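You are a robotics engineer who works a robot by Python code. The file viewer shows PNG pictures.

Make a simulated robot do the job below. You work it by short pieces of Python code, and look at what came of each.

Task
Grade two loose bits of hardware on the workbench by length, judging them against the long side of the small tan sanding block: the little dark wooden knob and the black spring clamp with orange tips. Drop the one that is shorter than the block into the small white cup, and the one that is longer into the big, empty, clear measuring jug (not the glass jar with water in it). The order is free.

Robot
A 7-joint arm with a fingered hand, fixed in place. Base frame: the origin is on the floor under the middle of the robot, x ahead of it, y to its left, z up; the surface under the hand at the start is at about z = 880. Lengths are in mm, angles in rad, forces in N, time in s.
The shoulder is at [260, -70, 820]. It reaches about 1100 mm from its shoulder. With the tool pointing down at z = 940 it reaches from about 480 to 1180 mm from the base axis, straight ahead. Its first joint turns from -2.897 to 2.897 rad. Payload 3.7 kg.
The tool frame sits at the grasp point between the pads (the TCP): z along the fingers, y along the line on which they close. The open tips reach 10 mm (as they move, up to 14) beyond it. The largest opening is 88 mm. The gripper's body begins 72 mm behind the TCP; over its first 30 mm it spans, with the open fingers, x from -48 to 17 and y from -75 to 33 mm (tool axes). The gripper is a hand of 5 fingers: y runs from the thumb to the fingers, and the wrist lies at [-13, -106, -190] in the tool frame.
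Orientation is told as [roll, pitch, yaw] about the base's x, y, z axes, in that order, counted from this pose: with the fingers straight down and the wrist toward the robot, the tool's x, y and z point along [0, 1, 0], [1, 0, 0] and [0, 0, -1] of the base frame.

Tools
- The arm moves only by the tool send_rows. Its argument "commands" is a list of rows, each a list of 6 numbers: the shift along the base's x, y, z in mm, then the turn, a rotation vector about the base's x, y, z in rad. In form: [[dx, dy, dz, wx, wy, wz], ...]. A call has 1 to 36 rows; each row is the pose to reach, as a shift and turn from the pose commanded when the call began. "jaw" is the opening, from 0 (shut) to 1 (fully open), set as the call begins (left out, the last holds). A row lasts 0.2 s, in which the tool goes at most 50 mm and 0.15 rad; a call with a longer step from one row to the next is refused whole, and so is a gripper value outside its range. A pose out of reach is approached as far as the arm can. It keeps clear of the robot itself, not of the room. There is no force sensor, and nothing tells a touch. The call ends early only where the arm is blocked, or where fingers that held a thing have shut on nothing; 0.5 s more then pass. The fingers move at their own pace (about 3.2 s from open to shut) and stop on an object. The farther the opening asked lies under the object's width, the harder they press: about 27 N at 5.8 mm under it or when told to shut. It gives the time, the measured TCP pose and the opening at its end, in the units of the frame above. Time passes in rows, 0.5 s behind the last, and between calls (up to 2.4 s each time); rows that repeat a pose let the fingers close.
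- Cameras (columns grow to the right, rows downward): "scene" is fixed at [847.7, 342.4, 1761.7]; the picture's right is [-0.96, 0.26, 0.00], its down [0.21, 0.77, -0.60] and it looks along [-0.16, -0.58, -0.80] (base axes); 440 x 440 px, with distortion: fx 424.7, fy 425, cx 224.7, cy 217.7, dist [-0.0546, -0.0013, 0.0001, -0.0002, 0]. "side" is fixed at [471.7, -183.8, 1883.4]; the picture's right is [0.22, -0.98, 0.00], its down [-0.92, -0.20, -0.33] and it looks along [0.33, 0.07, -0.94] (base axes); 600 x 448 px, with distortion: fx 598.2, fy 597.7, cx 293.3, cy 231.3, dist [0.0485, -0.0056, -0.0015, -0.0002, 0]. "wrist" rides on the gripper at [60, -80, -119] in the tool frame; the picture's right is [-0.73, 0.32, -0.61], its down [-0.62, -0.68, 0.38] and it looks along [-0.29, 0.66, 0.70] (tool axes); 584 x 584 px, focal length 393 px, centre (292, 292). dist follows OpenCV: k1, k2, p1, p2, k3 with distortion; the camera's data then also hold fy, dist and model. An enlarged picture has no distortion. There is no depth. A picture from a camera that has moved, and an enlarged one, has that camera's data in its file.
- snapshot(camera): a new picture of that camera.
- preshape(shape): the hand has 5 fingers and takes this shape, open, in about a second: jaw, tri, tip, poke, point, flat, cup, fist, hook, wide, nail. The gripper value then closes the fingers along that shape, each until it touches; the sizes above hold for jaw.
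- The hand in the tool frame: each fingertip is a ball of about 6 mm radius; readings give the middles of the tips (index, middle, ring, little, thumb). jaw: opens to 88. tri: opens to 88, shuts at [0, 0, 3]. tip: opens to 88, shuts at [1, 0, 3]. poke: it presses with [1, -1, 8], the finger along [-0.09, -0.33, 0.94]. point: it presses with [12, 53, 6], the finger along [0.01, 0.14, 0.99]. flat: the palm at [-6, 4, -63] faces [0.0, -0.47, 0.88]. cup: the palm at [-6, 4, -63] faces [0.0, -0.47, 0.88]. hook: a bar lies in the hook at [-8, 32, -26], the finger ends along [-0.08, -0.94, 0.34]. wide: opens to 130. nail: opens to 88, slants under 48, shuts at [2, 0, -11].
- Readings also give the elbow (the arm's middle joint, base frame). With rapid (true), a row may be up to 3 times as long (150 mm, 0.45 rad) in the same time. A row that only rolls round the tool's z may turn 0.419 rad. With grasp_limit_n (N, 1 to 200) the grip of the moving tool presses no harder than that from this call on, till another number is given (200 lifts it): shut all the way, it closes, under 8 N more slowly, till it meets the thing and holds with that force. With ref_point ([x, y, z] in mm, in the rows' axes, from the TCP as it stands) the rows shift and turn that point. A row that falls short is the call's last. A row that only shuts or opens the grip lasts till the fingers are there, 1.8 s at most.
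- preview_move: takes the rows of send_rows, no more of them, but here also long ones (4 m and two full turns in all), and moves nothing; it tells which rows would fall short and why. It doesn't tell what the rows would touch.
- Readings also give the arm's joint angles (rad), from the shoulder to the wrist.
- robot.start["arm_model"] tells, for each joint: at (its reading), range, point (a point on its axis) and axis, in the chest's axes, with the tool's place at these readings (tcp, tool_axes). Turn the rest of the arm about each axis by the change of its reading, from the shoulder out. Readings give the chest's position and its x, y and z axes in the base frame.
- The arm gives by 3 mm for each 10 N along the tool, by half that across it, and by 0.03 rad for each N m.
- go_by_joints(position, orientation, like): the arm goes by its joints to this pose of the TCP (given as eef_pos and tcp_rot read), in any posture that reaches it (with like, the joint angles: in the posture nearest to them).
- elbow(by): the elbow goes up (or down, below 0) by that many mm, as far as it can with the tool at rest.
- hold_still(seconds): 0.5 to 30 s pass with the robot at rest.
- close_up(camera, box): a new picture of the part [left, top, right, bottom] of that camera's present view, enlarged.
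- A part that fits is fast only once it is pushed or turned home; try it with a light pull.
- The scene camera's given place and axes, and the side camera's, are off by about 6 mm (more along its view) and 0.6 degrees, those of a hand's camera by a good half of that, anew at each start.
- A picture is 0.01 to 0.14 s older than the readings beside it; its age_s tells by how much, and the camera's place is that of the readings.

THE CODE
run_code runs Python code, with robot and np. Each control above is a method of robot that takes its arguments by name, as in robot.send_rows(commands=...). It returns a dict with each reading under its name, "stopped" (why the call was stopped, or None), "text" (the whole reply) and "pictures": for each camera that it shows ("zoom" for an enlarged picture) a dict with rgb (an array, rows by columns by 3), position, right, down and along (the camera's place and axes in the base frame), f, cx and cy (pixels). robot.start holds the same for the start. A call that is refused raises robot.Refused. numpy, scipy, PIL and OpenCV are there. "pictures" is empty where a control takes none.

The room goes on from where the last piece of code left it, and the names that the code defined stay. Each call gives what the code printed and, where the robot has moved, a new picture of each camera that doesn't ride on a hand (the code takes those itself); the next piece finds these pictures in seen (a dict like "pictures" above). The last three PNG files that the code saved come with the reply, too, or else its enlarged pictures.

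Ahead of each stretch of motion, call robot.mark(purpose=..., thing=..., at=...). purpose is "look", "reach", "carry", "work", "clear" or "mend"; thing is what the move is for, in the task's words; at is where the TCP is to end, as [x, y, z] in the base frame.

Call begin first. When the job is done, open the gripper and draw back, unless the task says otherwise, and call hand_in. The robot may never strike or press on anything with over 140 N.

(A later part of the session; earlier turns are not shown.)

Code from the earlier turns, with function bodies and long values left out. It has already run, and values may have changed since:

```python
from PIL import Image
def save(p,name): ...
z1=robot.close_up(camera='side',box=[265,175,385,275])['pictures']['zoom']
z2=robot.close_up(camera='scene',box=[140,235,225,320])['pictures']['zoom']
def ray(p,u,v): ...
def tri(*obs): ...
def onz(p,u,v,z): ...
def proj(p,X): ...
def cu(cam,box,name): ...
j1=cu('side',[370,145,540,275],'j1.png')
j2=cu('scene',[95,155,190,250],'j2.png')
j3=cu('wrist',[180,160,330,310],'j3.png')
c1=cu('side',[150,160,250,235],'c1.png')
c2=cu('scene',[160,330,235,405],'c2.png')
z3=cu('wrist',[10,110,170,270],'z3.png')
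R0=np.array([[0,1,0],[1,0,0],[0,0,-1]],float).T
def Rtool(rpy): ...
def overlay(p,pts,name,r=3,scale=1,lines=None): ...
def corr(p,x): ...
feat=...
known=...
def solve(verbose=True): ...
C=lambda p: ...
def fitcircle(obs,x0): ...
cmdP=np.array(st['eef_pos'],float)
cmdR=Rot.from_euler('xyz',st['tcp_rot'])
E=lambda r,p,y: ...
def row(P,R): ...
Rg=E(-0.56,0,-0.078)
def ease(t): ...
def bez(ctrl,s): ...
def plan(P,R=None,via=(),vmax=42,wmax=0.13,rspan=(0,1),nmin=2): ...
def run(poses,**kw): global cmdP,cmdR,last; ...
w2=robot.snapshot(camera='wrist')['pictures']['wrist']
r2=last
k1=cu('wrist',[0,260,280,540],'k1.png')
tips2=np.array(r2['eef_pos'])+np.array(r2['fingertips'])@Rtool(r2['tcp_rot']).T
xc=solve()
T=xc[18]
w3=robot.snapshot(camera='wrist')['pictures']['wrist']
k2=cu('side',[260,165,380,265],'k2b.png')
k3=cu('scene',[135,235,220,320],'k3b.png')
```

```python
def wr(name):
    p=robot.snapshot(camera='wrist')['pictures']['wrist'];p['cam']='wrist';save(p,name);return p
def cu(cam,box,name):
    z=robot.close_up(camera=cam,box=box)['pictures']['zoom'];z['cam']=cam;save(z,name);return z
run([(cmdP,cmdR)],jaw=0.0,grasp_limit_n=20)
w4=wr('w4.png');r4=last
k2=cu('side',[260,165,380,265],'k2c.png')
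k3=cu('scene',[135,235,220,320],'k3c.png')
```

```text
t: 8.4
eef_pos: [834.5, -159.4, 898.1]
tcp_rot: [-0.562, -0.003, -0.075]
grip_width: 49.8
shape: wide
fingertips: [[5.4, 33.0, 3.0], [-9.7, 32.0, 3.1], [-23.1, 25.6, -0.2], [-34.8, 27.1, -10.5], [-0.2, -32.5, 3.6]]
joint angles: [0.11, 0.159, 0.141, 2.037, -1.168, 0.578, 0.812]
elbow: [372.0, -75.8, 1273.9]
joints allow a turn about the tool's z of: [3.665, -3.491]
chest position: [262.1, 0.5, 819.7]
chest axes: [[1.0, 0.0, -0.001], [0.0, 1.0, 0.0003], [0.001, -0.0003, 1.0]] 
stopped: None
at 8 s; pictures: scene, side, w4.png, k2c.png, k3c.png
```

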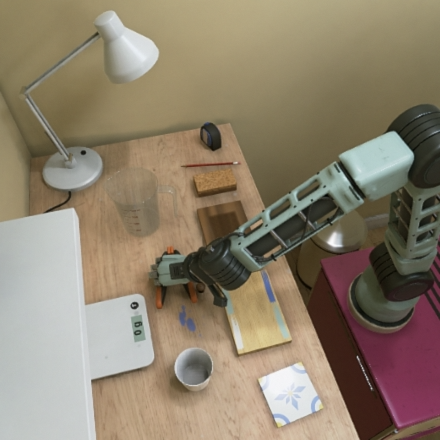

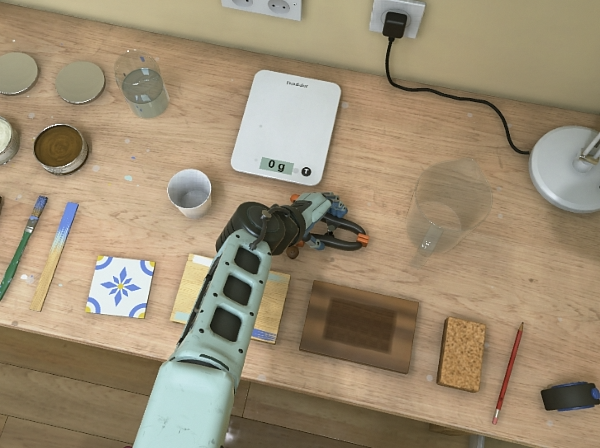

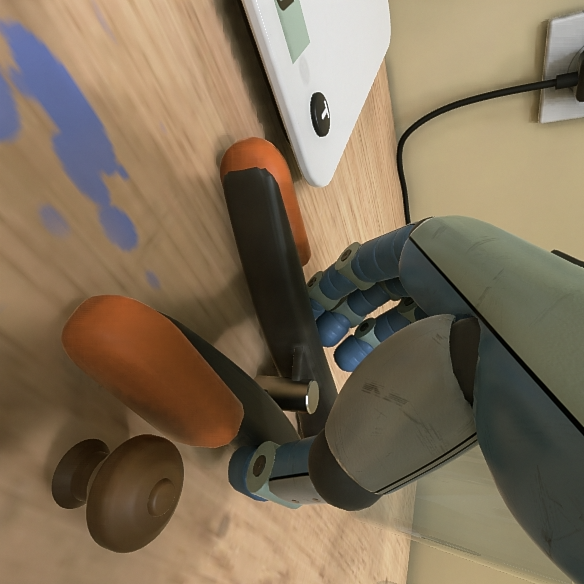

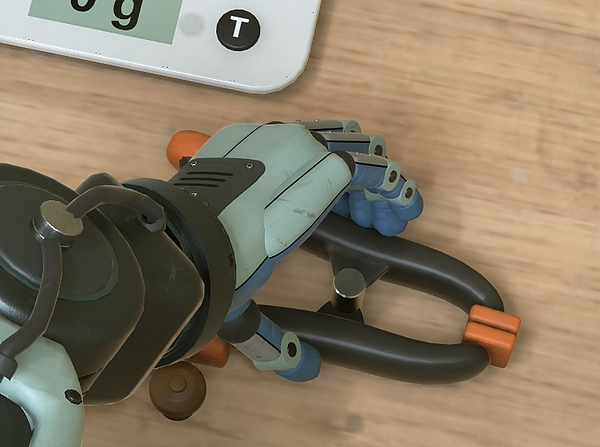

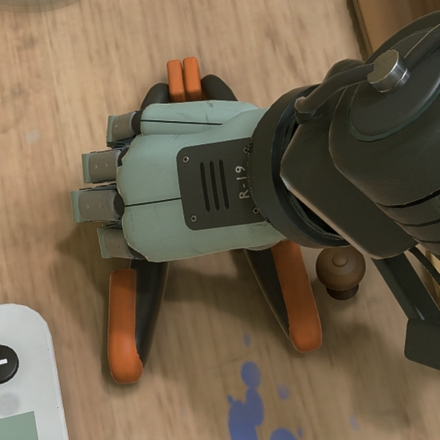

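```python
robot.mark(purpose='carry',thing='black spring clamp with orange tips',at=[884,-348,1062])
run(plan(cmdP+[0,0,55],vmax=22))
w5=wr('w5.png');r5=last
k2=cu('side',[260,150,390,260],'k2d.png')
k3=cu('scene',[130,220,225,315],'k3d.png')
```

```text
t: 9.9
eef_pos: [835.2, -159.1, 952.2]
tcp_rot: [-0.562, -0.003, -0.075]
grip_width: 48.9
shape: wide
fingertips: [[5.7, 34.1, 3.1], [-9.7, 32.0, 3.1], [-23.1, 25.6, -0.2], [-34.8, 27.1, -10.5], [-0.2, -32.2, 2.8]]
joint angles: [0.131, 0.105, 0.161, 1.958, -0.995, 0.634, 0.606]
elbow: [347.0, -74.8, 1280.3]
joints allow a turn about the tool's z of: [3.491, -3.316]
chest position: [262.2, 0.5, 819.7]
chest axes: [[1.0, 0.0, -0.0011], [0.0, 1.0, 0.0003], [0.0011, -0.0003, 1.0]] 
stopped: None
at 10 s; pictures: scene, side, w5.png, k2d.png, k3d.png
```

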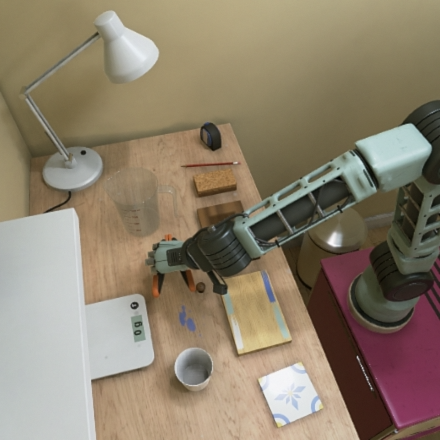

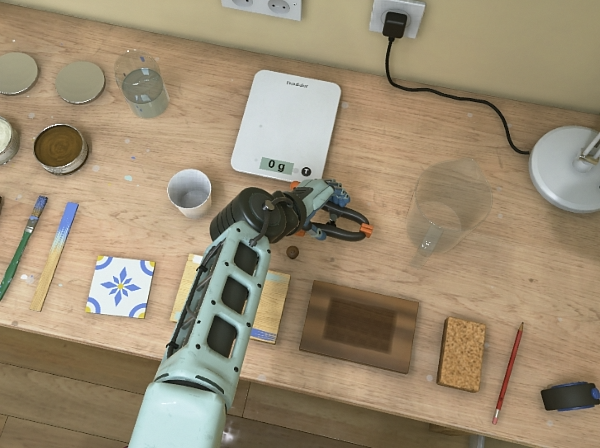

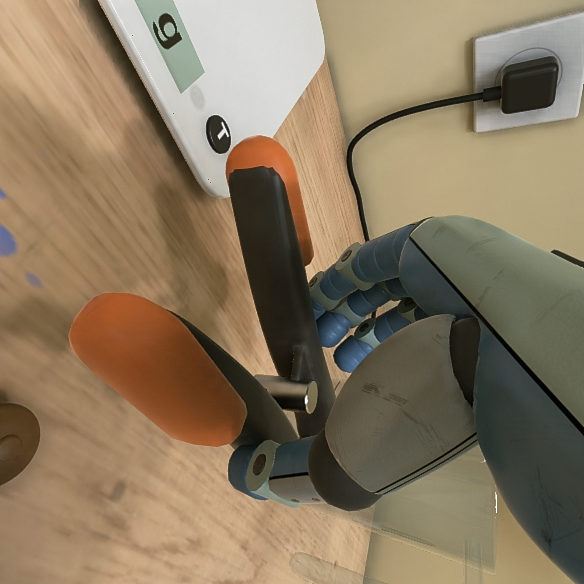

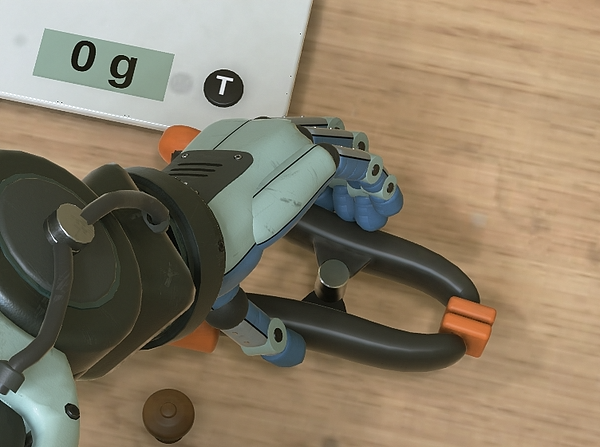

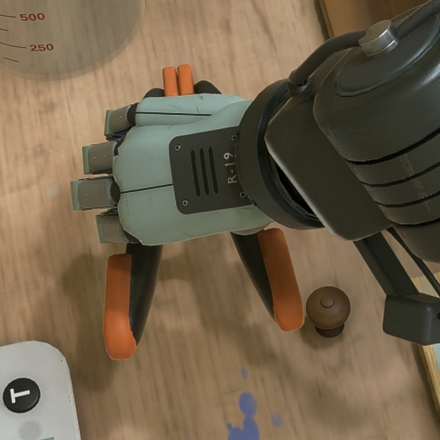

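```python
cup=fitcircle([(c1,[(107,175),(245,54),(366,165),(228,291),(140,98),(330,86),(330,249),(140,258)]),(c2,[(88,220),(200,103),(310,210),(195,325),(122,139),(280,135),(275,291),(120,293)])],[830,50,960,35])[0]
jug=fitcircle([(j1,[(165,170),(200,84),(429,190),(310,297),(225,270),(385,269),(185,228)]),(j2,[(180,56),(293,135),(165,231),(240,208),(100,217),(255,78)]),(j3,[(233,150),(310,61),(275,268),(445,363),(360,335),(260,80)])],[880,-380,1040,55])[0]
print(cup,jug)
clampW=np.array([[821,-240,882],[835,-240,882],[821,-240,904],[835,-240,904],[793,-90,894],[888,-96,894],[805,-208,894],[859,-206,894]],float)
clampT=(clampW-np.array(r4['eef_pos']))@Rtool(r4['tcp_rot'])
Rr=E(0.87,0,-1.0)
fw=np.array([np.sin(1.0),np.cos(1.0),0])
Prel=np.array([jug[0],jug[1],jug[2]+38])-9*fw
Ppre=Prel+[0,0,62]
poses=plan(Ppre,Rr,via=[[835,-159,1110],[850,-240,1160]],vmax=40,wmax=0.125)
for P,R in poses:
    W=P+clampT@(R.as_matrix()@R0).T
    rad=np.hypot(*(W[:,:2]-jug[:2]).T)
    d=np.where(W[:,2]>jug[2],np.hypot(rad-jug[3],W[:,2]-jug[2]),abs(rad-jug[3]))
    print(P.round(0),R.as_euler('xyz').round(2),'clamp-jug',d.min().round(0),'wrist',(P+R.as_matrix()@R0@[-13,-106,-190]).round(0))
print(robot.preview_move(commands=[row(P,R) for P,R in poses]+[row(Prel,Rr)])['text'])
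```

```text
[835.5  75.2 950.8  36.7] [ 884.3 -348.  1025.7   59. ]
[ 836. -160.  958.] [-0.54 -0.01 -0.09] clamp-jug 60.0 wrist [ 736.  -64. 1127.]
[ 836. -160.  972.] [-0.48 -0.04 -0.13] clamp-jug 60.0 wrist [ 734.  -71. 1143.]
[ 836. -161.  993.] [-0.39 -0.07 -0.18] clamp-jug 61.0 wrist [ 730.  -81. 1165.]
[ 836. -164. 1013.] [-0.3  -0.1  -0.23] clamp-jug 61.0 wrist [ 725.  -92. 1186.]
[ 837. -168. 1032.] [-0.21 -0.13 -0.29] clamp-jug 60.0 wrist [ 721. -104. 1206.]
[ 838. -174. 1052.] [-0.12 -0.15 -0.35] clamp-jug 58.0 wrist [ 717. -118. 1224.]
[ 840. -182. 1070.] [-0.03 -0.16 -0.41] clamp-jug 56.0 wrist [ 713. -134. 1241.]
[ 842. -192. 1087.] [ 0.06 -0.17 -0.48] clamp-jug 53.0 wrist [ 709. -151. 1255.]
[ 844. -205. 1103.] [ 0.15 -0.17 -0.54] clamp-jug 48.0 wrist [ 705. -171. 1267.]
[ 847. -220. 1116.] [ 0.25 -0.17 -0.6 ] clamp-jug 42.0 wrist [ 702. -192. 1276.]
[ 851. -237. 1125.] [ 0.34 -0.16 -0.67] clamp-jug 37.0 wrist [ 699. -215. 1281.]
[ 855. -256. 1132.] [ 0.43 -0.15 -0.73] clamp-jug 33.0 wrist [ 697. -238. 1281.]
[ 859. -275. 1135.] [ 0.52 -0.13 -0.79] clamp-jug 31.0 wrist [ 695. -262. 1278.]
[ 863. -295. 1136.] [ 0.61 -0.1  -0.84] clamp-jug 29.0 wrist [ 693. -284. 1272.]
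[ 868. -314. 1134.] [ 0.7  -0.07 -0.9 ] clamp-jug 33.0 wrist [ 692. -306. 1263.]
[ 872. -334. 1131.] [ 0.79 -0.04 -0.95] clamp-jug 37.0 wrist [ 691. -327. 1252.]
[ 875. -347. 1127.] [ 0.85 -0.01 -0.99] clamp-jug 38.0 wrist [ 690. -341. 1242.]
[ 877. -353. 1126.] [ 0.87  0.   -1.  ] clamp-jug 38.0 wrist [ 690. -347. 1238.]
every row is in reach
fingertips at the last pose, as now bent (base frame): [[899.0, -378.0, 1066.0], [890.0, -381.0, 1055.0], [878.0, -382.0, 1047.0], [865.0, -391.0, 1044.0], [861.0, -324.0, 1062.0]]
at 10 s; pictures: scene, side
```

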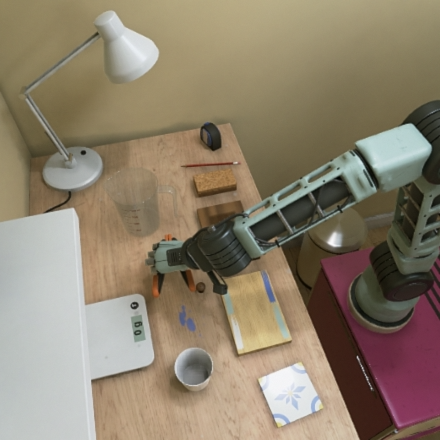

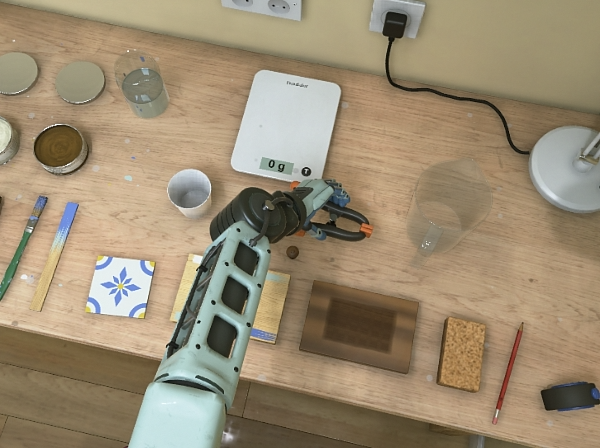

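```python
robot.mark(purpose='carry',thing='black spring clamp with orange tips',at=[float(v) for v in Prel.round(0)])
run(poses)
w6=wr('w6.png');r6=last
k2=cu('side',[370,125,560,275],'k2e.png')
k3=cu('scene',[75,110,215,250],'k3e.png')
```

```text
t: 14.7
eef_pos: [876.4, -352.6, 1126.7]
tcp_rot: [0.868, -0.001, -1.003]
grip_width: 48.9
shape: wide
fingertips: [[5.7, 34.1, 3.1], [-9.7, 32.0, 3.1], [-23.1, 25.6, -0.2], [-34.8, 27.1, -10.5], [-0.2, -32.2, 2.8]]
joint angles: [0.504, 0.115, -0.07, 1.646, 0.717, 0.485, 0.255]
elbow: [343.7, -120.2, 1278.8]
joints allow a turn about the tool's z of: [2.443, 0.0]
chest position: [262.2, 0.2, 819.7]
chest axes: [[1.0, 0.0, -0.001], [0.0, 1.0, 0.0007], [0.001, -0.0007, 1.0]] 
stopped: None
at 15 s; pictures: scene, side, w6.png, k2e.png, k3e.png
```

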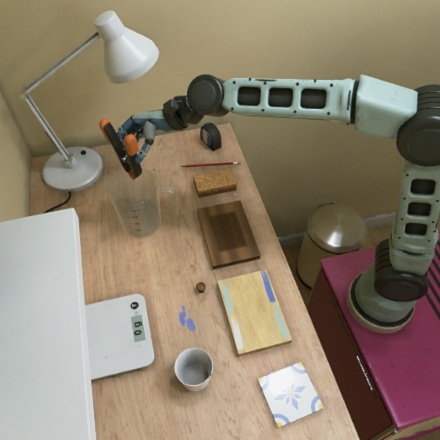

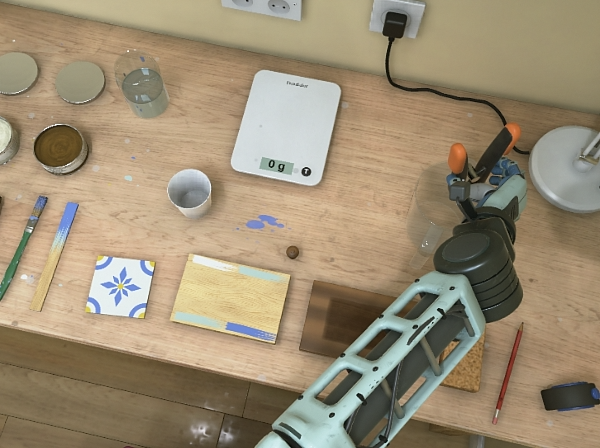

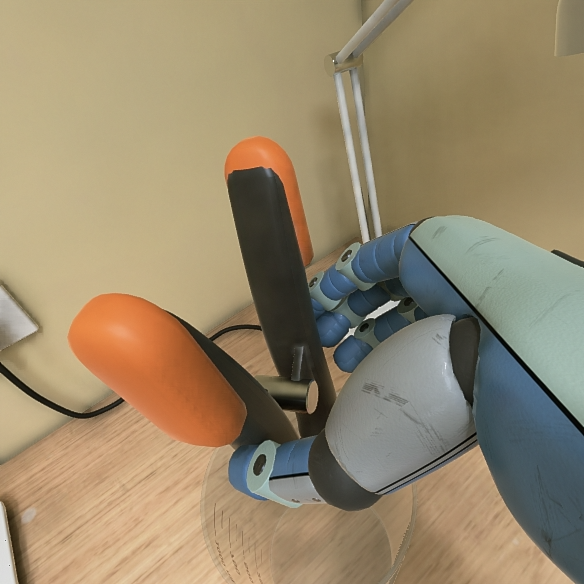

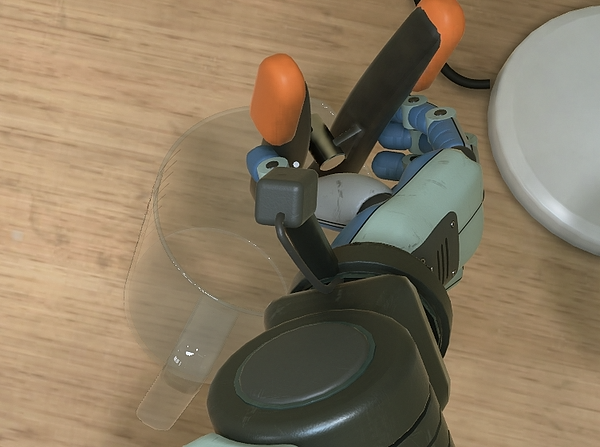

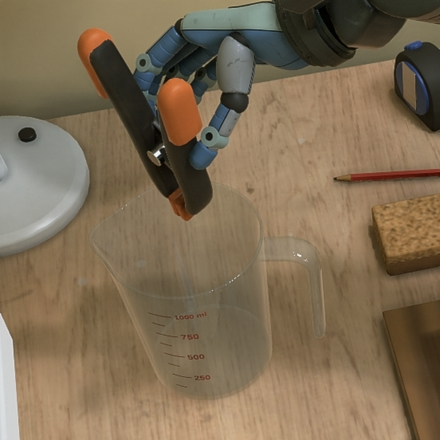

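```python
th=np.linspace(0,2*np.pi,40)
rim=np.c_[jug[0]+jug[3]*np.cos(th),jug[1]+jug[3]*np.sin(th),np.full(40,jug[2])]
W=np.array(r6['eef_pos'])+clampT@Rtool(r6['tcp_rot']).T
print(W.round(0))
overlay(C(w6),list(rim),'o1.png',scale=2,r=2)
overlay(C(k3),list(rim)+list(W),'o2.png',scale=2,r=2)
openT=np.array([[4.2, 69.6, -11.3], [-8.9, 69.7, -10.5], [-23.7, 70.0, -12.8], [-38.7, 62.9, -29.5], [-1.7, -70.4, -11.7],[-48,40,-25],[-34.8,27,-10.5]])
print((Prel+openT@(Rr.as_matrix()@R0).T).round(0))
```

```text
[[ 876. -344. 1044.]
 [ 884. -356. 1045.]
 [ 858. -356. 1047.]
 [ 866. -367. 1048.]
 [ 862. -306. 1192.]
 [ 914. -386. 1193.]
 [ 860. -333. 1076.]
 [ 890. -377. 1082.]]
[[ 909. -415. 1074.]
 [ 903. -419. 1064.]
 [ 893. -425. 1054.]
 [ 871. -431. 1053.]
 [ 830. -299. 1070.]
 [ 856. -414. 1043.]
 [ 866. -392. 1044.]]
at 15 s; pictures: o1.png, o2.png
```

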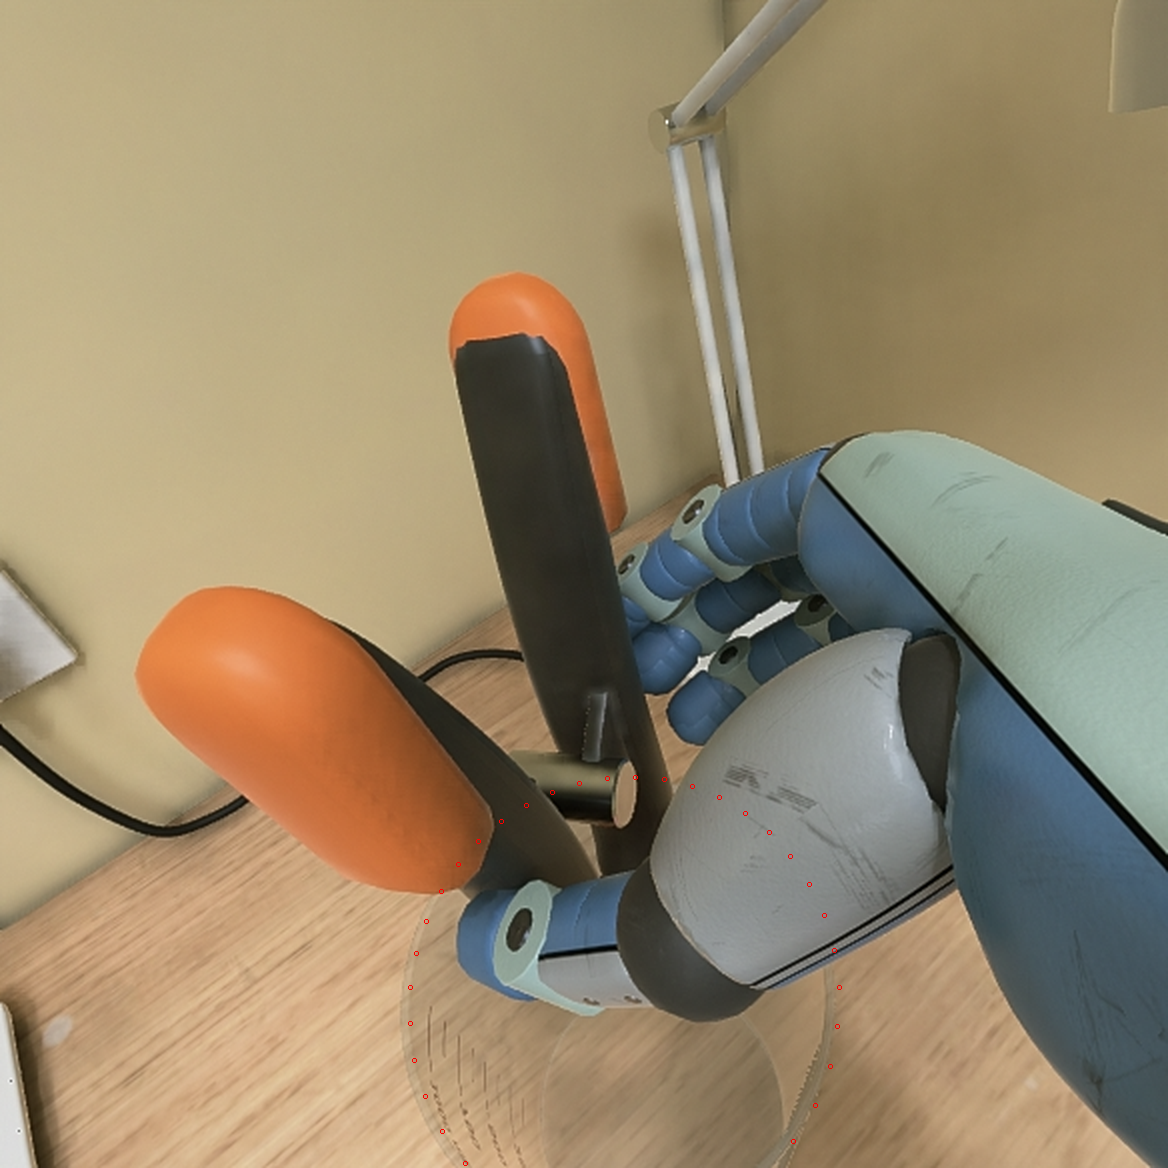

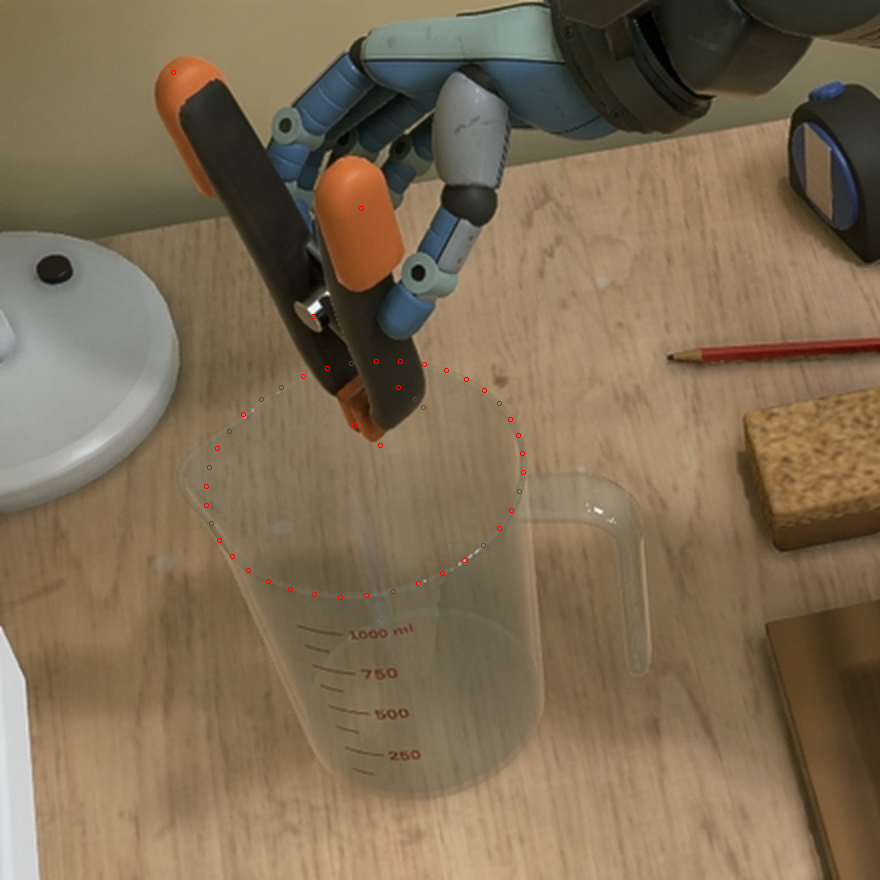

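```python
Prel=Prel+[-0.5,2,-2]
robot.mark(purpose='carry',thing='black spring clamp with orange tips',at=[float(v) for v in Prel.round(0)])
run(plan(Prel,Rr,vmax=22))
ok=last['stopped'] is None and np.linalg.norm(np.array(last['eef_pos'])-Prel)<4
k3=cu('scene',[75,110,215,250],'k3f.png')
if ok:
    robot.mark(purpose='clear',thing='black spring clamp with orange tips',at=[float(v) for v in Prel.round(0)])
    run([(cmdP,cmdR)],jaw=0.88)
w7=wr('w7.png')
k3=cu('scene',[75,110,215,250],'k3g.png')
```

```text
t: 16.1
eef_pos: [874.9, -349.8, 1061.8]
tcp_rot: [0.868, -0.001, -1.003]
grip_width: 48.9
shape: wide
fingertips: [[5.7, 34.1, 3.1], [-9.7, 32.0, 3.1], [-23.1, 25.6, -0.2], [-34.8, 27.1, -10.5], [-0.2, -32.2, 2.8]]
joint angles: [0.555, 0.133, -0.012, 1.782, 0.953, 0.374, -0.007]
elbow: [347.1, -125.8, 1278.8]
joints allow a turn about the tool's z of: [0.0, 0.0]
chest position: [262.2, 0.2, 819.7]
chest axes: [[1.0, 0.0, -0.0011], [0.0, 1.0, 0.0007], [0.0011, -0.0007, 1.0]] 
stopped: None
t: 17.7
eef_pos: [876.0, -351.0, 1062.8]
tcp_rot: [0.868, -0.001, -1.003]
grip_width: 114.1
shape: wide
fingertips: [[5.9, 62.5, -6.1], [-8.6, 62.9, -5.3], [-22.5, 63.0, -8.3], [-37.1, 59.9, -26.3], [-1.1, -63.0, -5.9]]
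joint angles: [0.555, 0.134, -0.012, 1.782, 0.955, 0.374, -0.009]
elbow: [347.1, -125.8, 1278.8]
joints allow a turn about the tool's z of: [0.0, 0.0]
chest position: [262.1, 0.2, 819.7]
chest axes: [[1.0, 0.0, -0.001], [0.0, 1.0, 0.0007], [0.001, -0.0007, 1.0]] 
stopped: None
at 18 s; pictures: scene, side, k3f.png, w7.png, k3g.png
```

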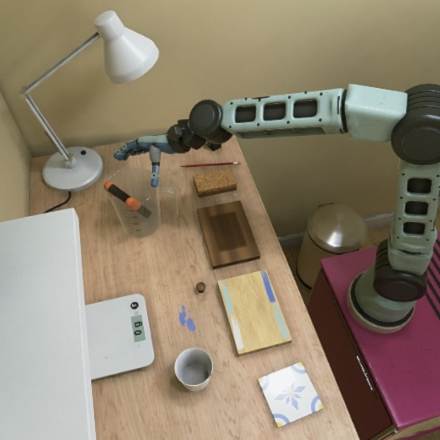

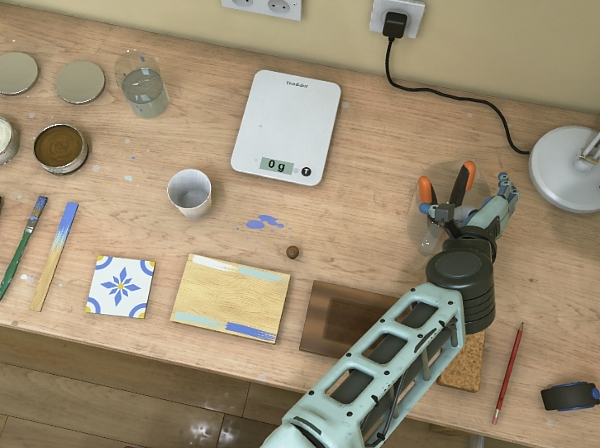

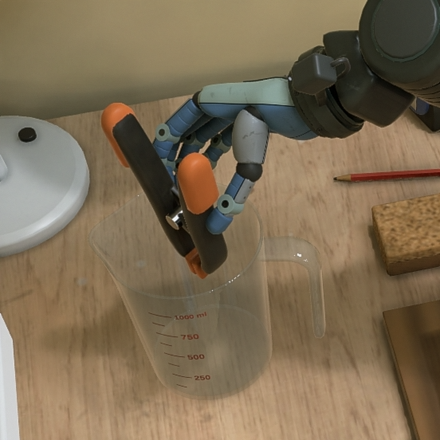

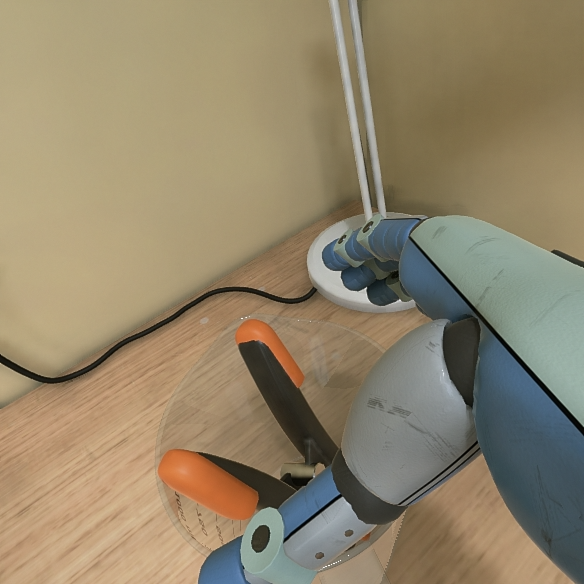

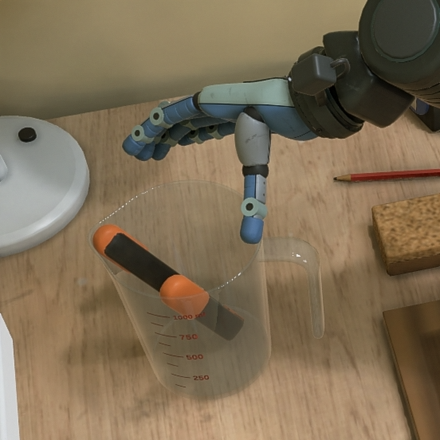

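```python
k3=cu('scene',[75,110,215,250],'k3h.png')
overlay(C(k3),list(rim),'k3h.png',scale=2,r=2)
feat['knob'].append((w3,166,498));feat['pivot'].append((w3,312,402));feat['Tbtn'].append((w3,322,114));feat['T_b2'].append((w3,153,279))
xc=solve();T=xc[18]
K=xc[19+3:22+3]
def circ(c,r,z,n=24):
    t=np.linspace(0,2*np.pi,n);return np.c_[c[0]+r*np.cos(t),c[1]+r*np.sin(t),np.full(n,z)]
overlay(C(w3),[K],'o1.png',scale=3,r=2,lines=[circ(K,11,T+17),circ(K,7.5,T)])
Image.open('o1.png').crop((0,1150,750,1752)).save('o1.png')
n1=cu('side',[265,175,385,275],'n1.png')
overlay(C(n1),[K],'n1.png',scale=2,r=2,lines=[circ(K,11,T+17)])
```

```text
[[ 1.9974e+00  9.7370e-01  8.6190e-01  4.6000e-03 -8.0000e-04  2.5000e-03]
 [-5.6890e-01 -5.3890e-01 -8.1252e+00  9.2000e-03 -1.1000e-03 -5.2000e-03]
 [-1.6556e+00 -4.5178e+00  5.2209e+00 -4.3000e-03 -4.9000e-03 -3.0000e-04]] table 882.0 cost 36.15744806018949
pivot [ 832.4 -171.2  906.1] [0.9 1.  0.9]
knob [ 779.8 -115.1  905.8] [0.9 1.  1. ]
T_knot [ 786.1 -184.2  882.2] [0.9 1.  0.9]
pencil [ 746.  -515.2  885.7] [1.1 1.1 1.3]
T_spot [ 622.8 -377.4  882. ] [0.9 0.9 0.9]
board [ 738.4 -339.7  899.3] [0.9 0.9 1.1]
T_s2 [ 930.4 -460.9  881.9] [1.1 1.1 0.9]
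T_s3 [ 982.7 -452.9  881.9] [1.2 1.1 0.9]
T_blue [807.1  -9.2 882. ] [1.  1.2 0.9]
Tbtn [ 934.2 -106.1  900.7] [1.  1.1 1. ]
T_b2 [827.1 -99.2 881.9] [0.9 1.1 0.9]
T_w [ 903.4 -229.2  882.1] [0.9 1.1 0.9]
[ 0.4 -0.3 -1.5 -0.7 -0.   1.1 -0.6  0.3 -1.3 -3.4 -1.4  0.5 -1.7  0.3
 -0.9 -1.9]
at 18 s; pictures: k3h.png, o1.png, n1.png
```

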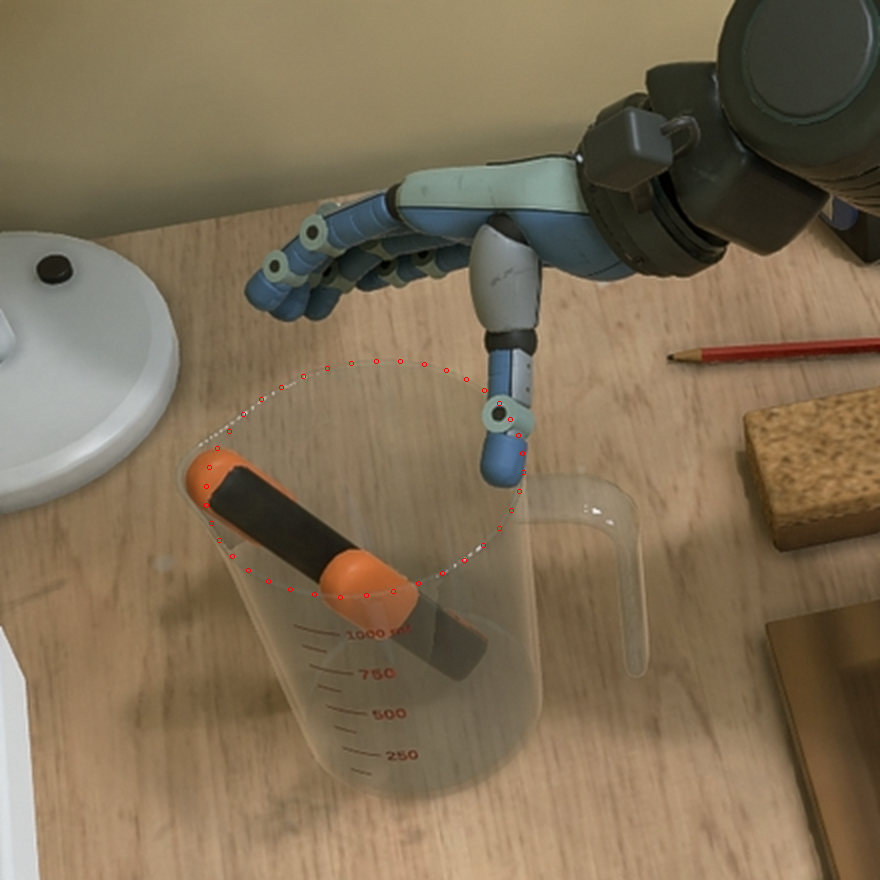

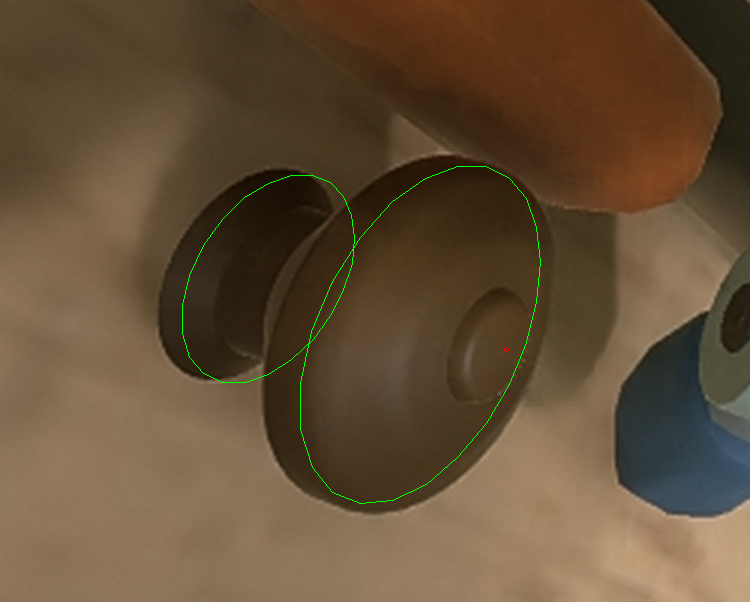

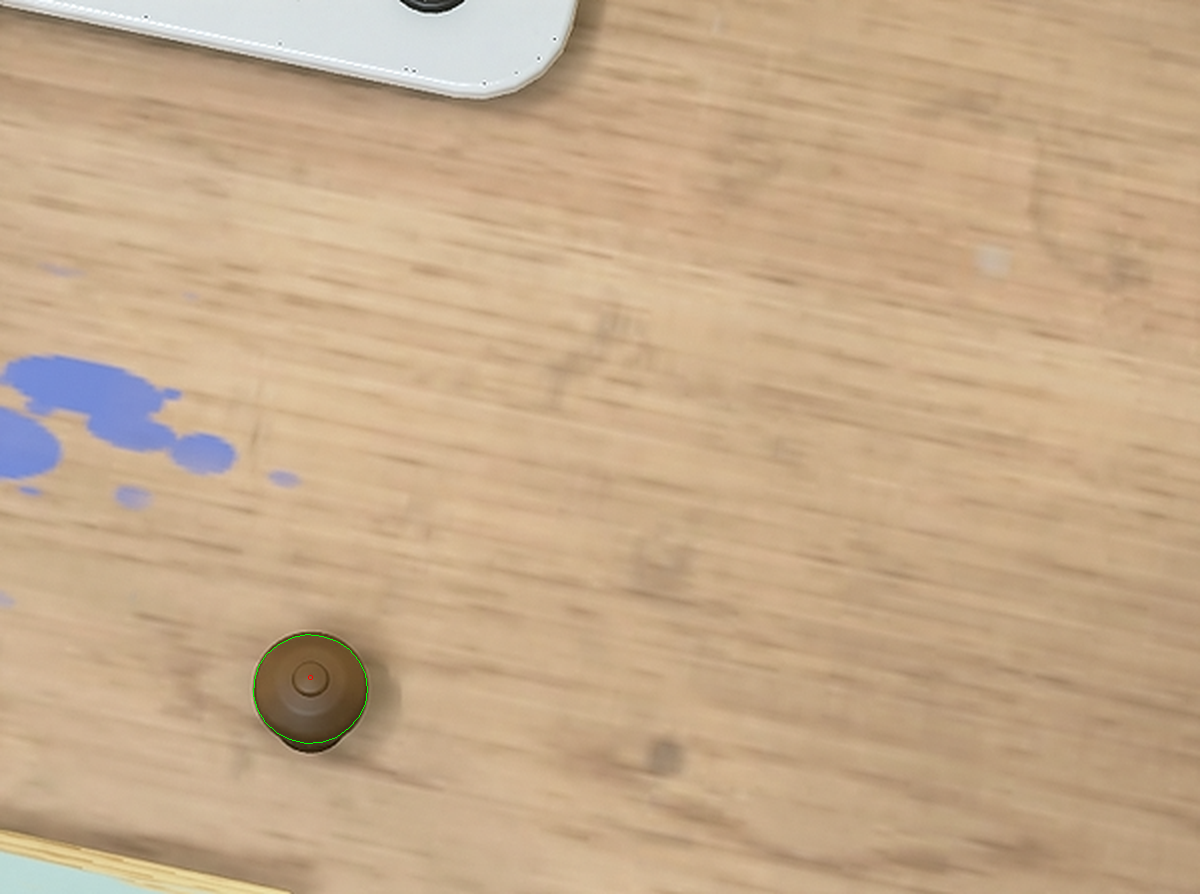

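```python
print('yellow corner',tri((C(z2),400,236),(C(z3),64,351)))
print('yellow edge',onz(C(z2),440,335,894),onz(C(z3),0,304,894))
print('brown corner',tri((C(z2),378,159),(C(z3),180,437)))
```

```text
yellow corner (array([ 739.4, -120.2,  898.9]), [0.0, 0.0])
yellow edge [734.  -70.8 894. ] [742.  -96.6 894. ]
brown corner (array([ 739.2, -161.5,  899.2]), [0.1, 0.1])
at 18 s; pictures: none, as the robot has not moved
```

```python
Rk=E(0,0,0)
Pk=np.array([780.3,-113.8,901.0])
poses=plan(Pk+[0,0,42],Rk,via=[[845,-330,1135],[780,-114,1130]],vmax=42,wmax=0.13)
hp=np.vstack([openT,[[5,25,3],[-9,25,3],[-23,25,0],[0,-25,3]]])
for P,R in poses:
    W=P+hp@(R.as_matrix()@R0).T
    rad=np.hypot(*(W[:,:2]-jug[:2]).T)
    d=np.where(W[:,2]>jug[2],np.hypot(np.maximum(rad-jug[3],0),W[:,2]-jug[2]),abs(rad-jug[3]))
    print(P.round(0),R.as_euler('xyz').round(2),'hand-jug',d.min().round(0))
pv=robot.preview_move(commands=[row(P,R) for P,R in poses]);print(pv['text'])
if pv['text'].startswith('every row is in reach'):
    robot.mark(purpose='reach',thing='little dark wooden knob',at=[780,-114,901])
    run(poses,jaw=39/130)
    w8=wr('w8.png');r8=last
    n2=cu('scene',[160,235,240,315],'n2.png')
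    n3=cu('side',[370,145,540,275],'n3.png')
```

```text
[ 873. -348. 1068.] [ 0.85 -0.01 -0.98] hand-jug 24.0
[ 865. -338. 1082.] [ 0.81 -0.03 -0.93] hand-jug 39.0
[ 854. -319. 1095.] [ 0.75 -0.05 -0.86] hand-jug 55.0
[ 844. -296. 1103.] [ 0.69 -0.07 -0.79] hand-jug 64.0
[ 834. -272. 1106.] [ 0.63 -0.09 -0.72] hand-jug 69.0
[ 825. -247. 1104.] [ 0.56 -0.1  -0.65] hand-jug 74.0
[ 816. -223. 1100.] [ 0.5  -0.11 -0.57] hand-jug 82.0
[ 808. -200. 1091.] [ 0.44 -0.11 -0.5 ] hand-jug 83.0
[ 800. -178. 1078.] [ 0.37 -0.11 -0.43] hand-jug 89.0
[ 794. -158. 1062.] [ 0.31 -0.1  -0.35] hand-jug 96.0
[ 789. -142. 1042.] [ 0.24 -0.09 -0.28] hand-jug 104.0
[ 785. -129. 1020.] [ 0.18 -0.07 -0.21] hand-jug 114.0
[ 782. -120.  995.] [ 0.12 -0.05 -0.14] hand-jug 125.0
[ 781. -115.  969.] [ 0.06 -0.03 -0.07] hand-jug 134.0
[ 780. -114.  951.] [ 0.02 -0.01 -0.02] hand-jug 137.0
[ 780. -114.  943.] [0. 0. 0.] hand-jug 138.0
every row is in reach
fingertips at the last pose, as now bent (base frame): [[843.0, -108.0, 950.0], [843.0, -122.0, 949.0], [843.0, -136.0, 952.0], [840.0, -150.0, 970.0], [717.0, -114.0, 950.0]]
t: 21.9
eef_pos: [780.7, -113.5, 944.3]
tcp_rot: [-0.002, 0.0, -0.002]
grip_width: 37.9
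shape: wide
fingertips: [[4.7, 24.7, 2.8], [-8.9, 26.3, 3.7], [-23.1, 25.8, 0.0], [-36.3, 27.6, -9.8], [-0.3, -26.6, 3.1]]
joint angles: [0.302, -0.026, 0.168, 2.072, 0.183, 0.461, -0.271]
elbow: [292.6, -72.7, 1286.7]
joints allow a turn about the tool's z of: [0.0, -3.491]
chest position: [262.1, 0.5, 819.7]
chest axes: [[1.0, 0.0, -0.001], [0.0, 1.0, 0.0004], [0.001, -0.0004, 1.0]] 
stopped: None
at 22 s; pictures: scene, side, w8.png, n2.png, n3.png
```

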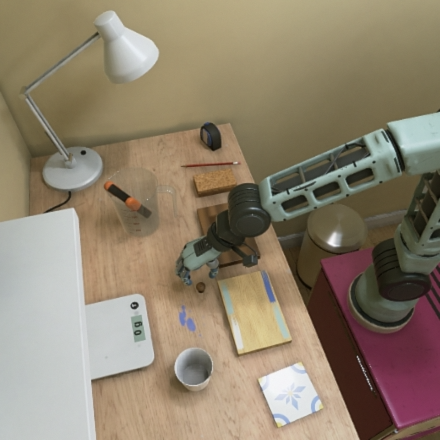

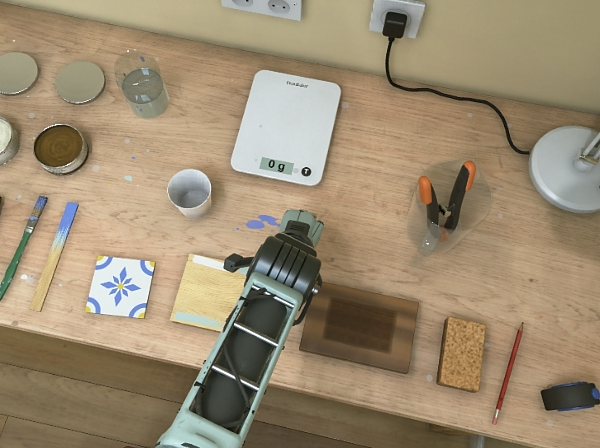

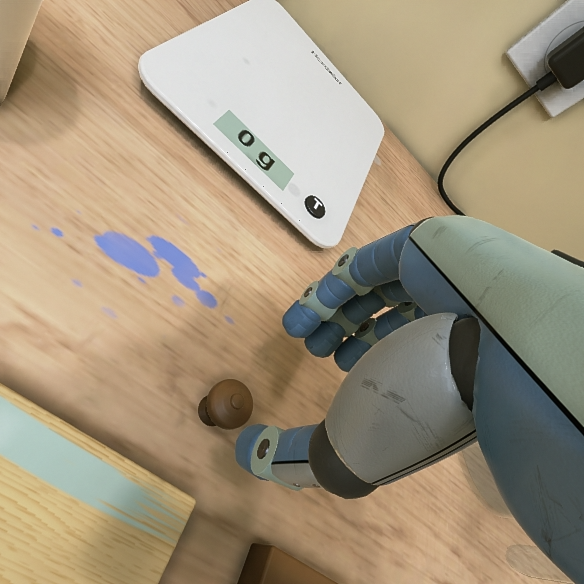

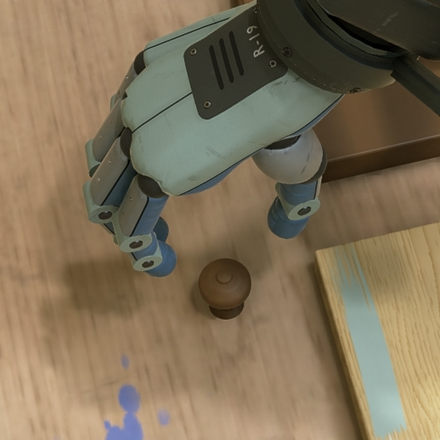

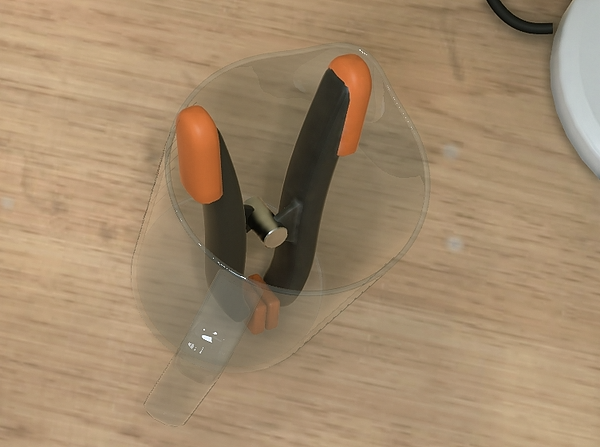

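```python
print('knob from wrist',onz(C(w8),236,401,905.3), 'tri',tri((C(w8),236,401),(C(n2),225,276),(C(w3),166,498)))
t8=np.array(r8['eef_pos'])+np.array(r8['fingertips'])@Rtool(r8['tcp_rot']).T
print(t8.round(1))
print('seen index',tri((C(w8),297,322),(C(n2),161,260)),'seen thumb',tri((C(w8),258,449),(C(n2),286,221)))
overlay(C(n2),list(t8),'o1.png',scale=2,r=3)
print('handles',tri((C(n3),193,115),(C(k3),175,286)),tri((C(n3),351,66),(C(k3),105,236)))
print('tip',[onz(C(n3),262,325,z) for z in (890,900,910)])
```

```text
knob from wrist [ 778.9 -112.7  905.3] tri (array([ 779.4, -113.7,  905.9]), [1.2, 1.1, 0.4])
[[ 805.4 -108.9  941.5]
 [ 807.  -122.5  940.6]
 [ 806.5 -136.7  944.3]
 [ 808.2 -149.8  954.2]
 [ 754.1 -113.8  941.2]]
seen index (array([ 805.5, -107.6,  943.1]), [0.9, 0.9]) seen thumb (array([ 752.8, -113.3,  941.5]), [0.5, 0.5])
handles (array([ 896.6, -296.3, 1033.7]), [1.7, 1.7]) (array([ 941.2, -365. , 1025.9]), [1.1, 1.1])
tip [array([ 861.5, -367.1,  890. ]), array([ 857.5, -365.3,  900. ]), array([ 853.6, -363.5,  910. ])]
at 22 s; pictures: o1.png
```

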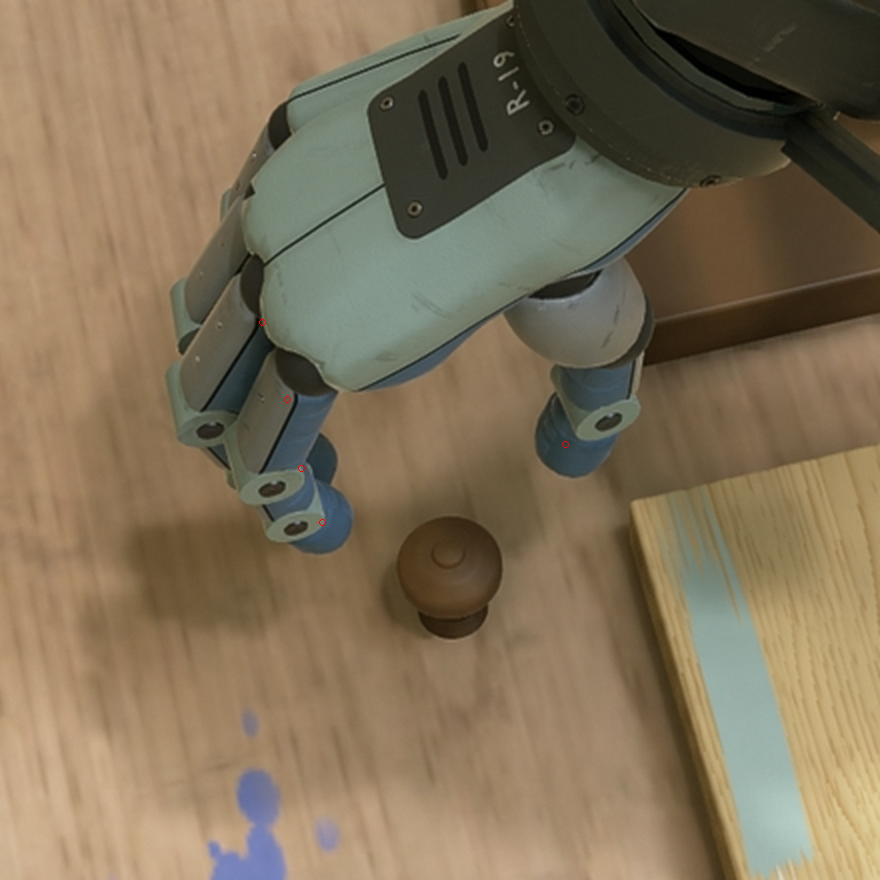

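```python
robot.mark(purpose='reach',thing='little dark wooden knob',at=[780,-113,900])
run(plan([780.0,-113.3,899.5],Rk,vmax=22))
if last['stopped'] is None and np.linalg.norm(np.array(last['eef_pos'])-cmdP)<3:
    run([(cmdP,cmdR)],jaw=0.0,grasp_limit_n=10)
w9=wr('w9.png');r9=last
n2=cu('scene',[160,235,240,315],'n2.png')
n4=cu('wrist',[200,270,400,470],'n4.png')
```

```text
t: 23.1
eef_pos: [779.6, -113.7, 900.0]
tcp_rot: [-0.004, 0.0, -0.002]
grip_width: 37.9
shape: wide
fingertips: [[4.7, 24.7, 2.8], [-8.9, 26.3, 3.7], [-23.1, 25.8, 0.0], [-36.3, 27.6, -9.8], [-0.3, -26.6, 3.1]]
joint angles: [0.297, 0.016, 0.166, 2.143, 0.218, 0.347, -0.312]
elbow: [307.5, -76.3, 1286.0]
joints allow a turn about the tool's z of: [0.0, 0.0]
chest position: [262.1, 0.5, 819.7]
chest axes: [[1.0, 0.0, -0.001], [0.0, 1.0, 0.0004], [0.001, -0.0004, 1.0]] 
stopped: None
t: 24.7
eef_pos: [779.5, -113.7, 900.0]
tcp_rot: [-0.002, 0.0, -0.002]
grip_width: 14.0
shape: wide
fingertips: [[4.6, 11.8, 2.8], [-10.0, 12.1, 3.2], [-22.8, 6.6, 0.0], [-36.0, 8.3, -10.7], [0.1, -12.5, 2.3]]
joint angles: [0.297, 0.016, 0.166, 2.143, 0.218, 0.347, -0.312]
elbow: [307.5, -76.3, 1286.0]
joints allow a turn about the tool's z of: [0.0, 0.0]
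chest position: [262.1, 0.5, 819.7]
chest axes: [[1.0, 0.0, -0.001], [0.0, 1.0, 0.0004], [0.001, -0.0004, 1.0]] 
stopped: None
at 25 s; pictures: scene, side, w9.png, n2.png, n4.png
```

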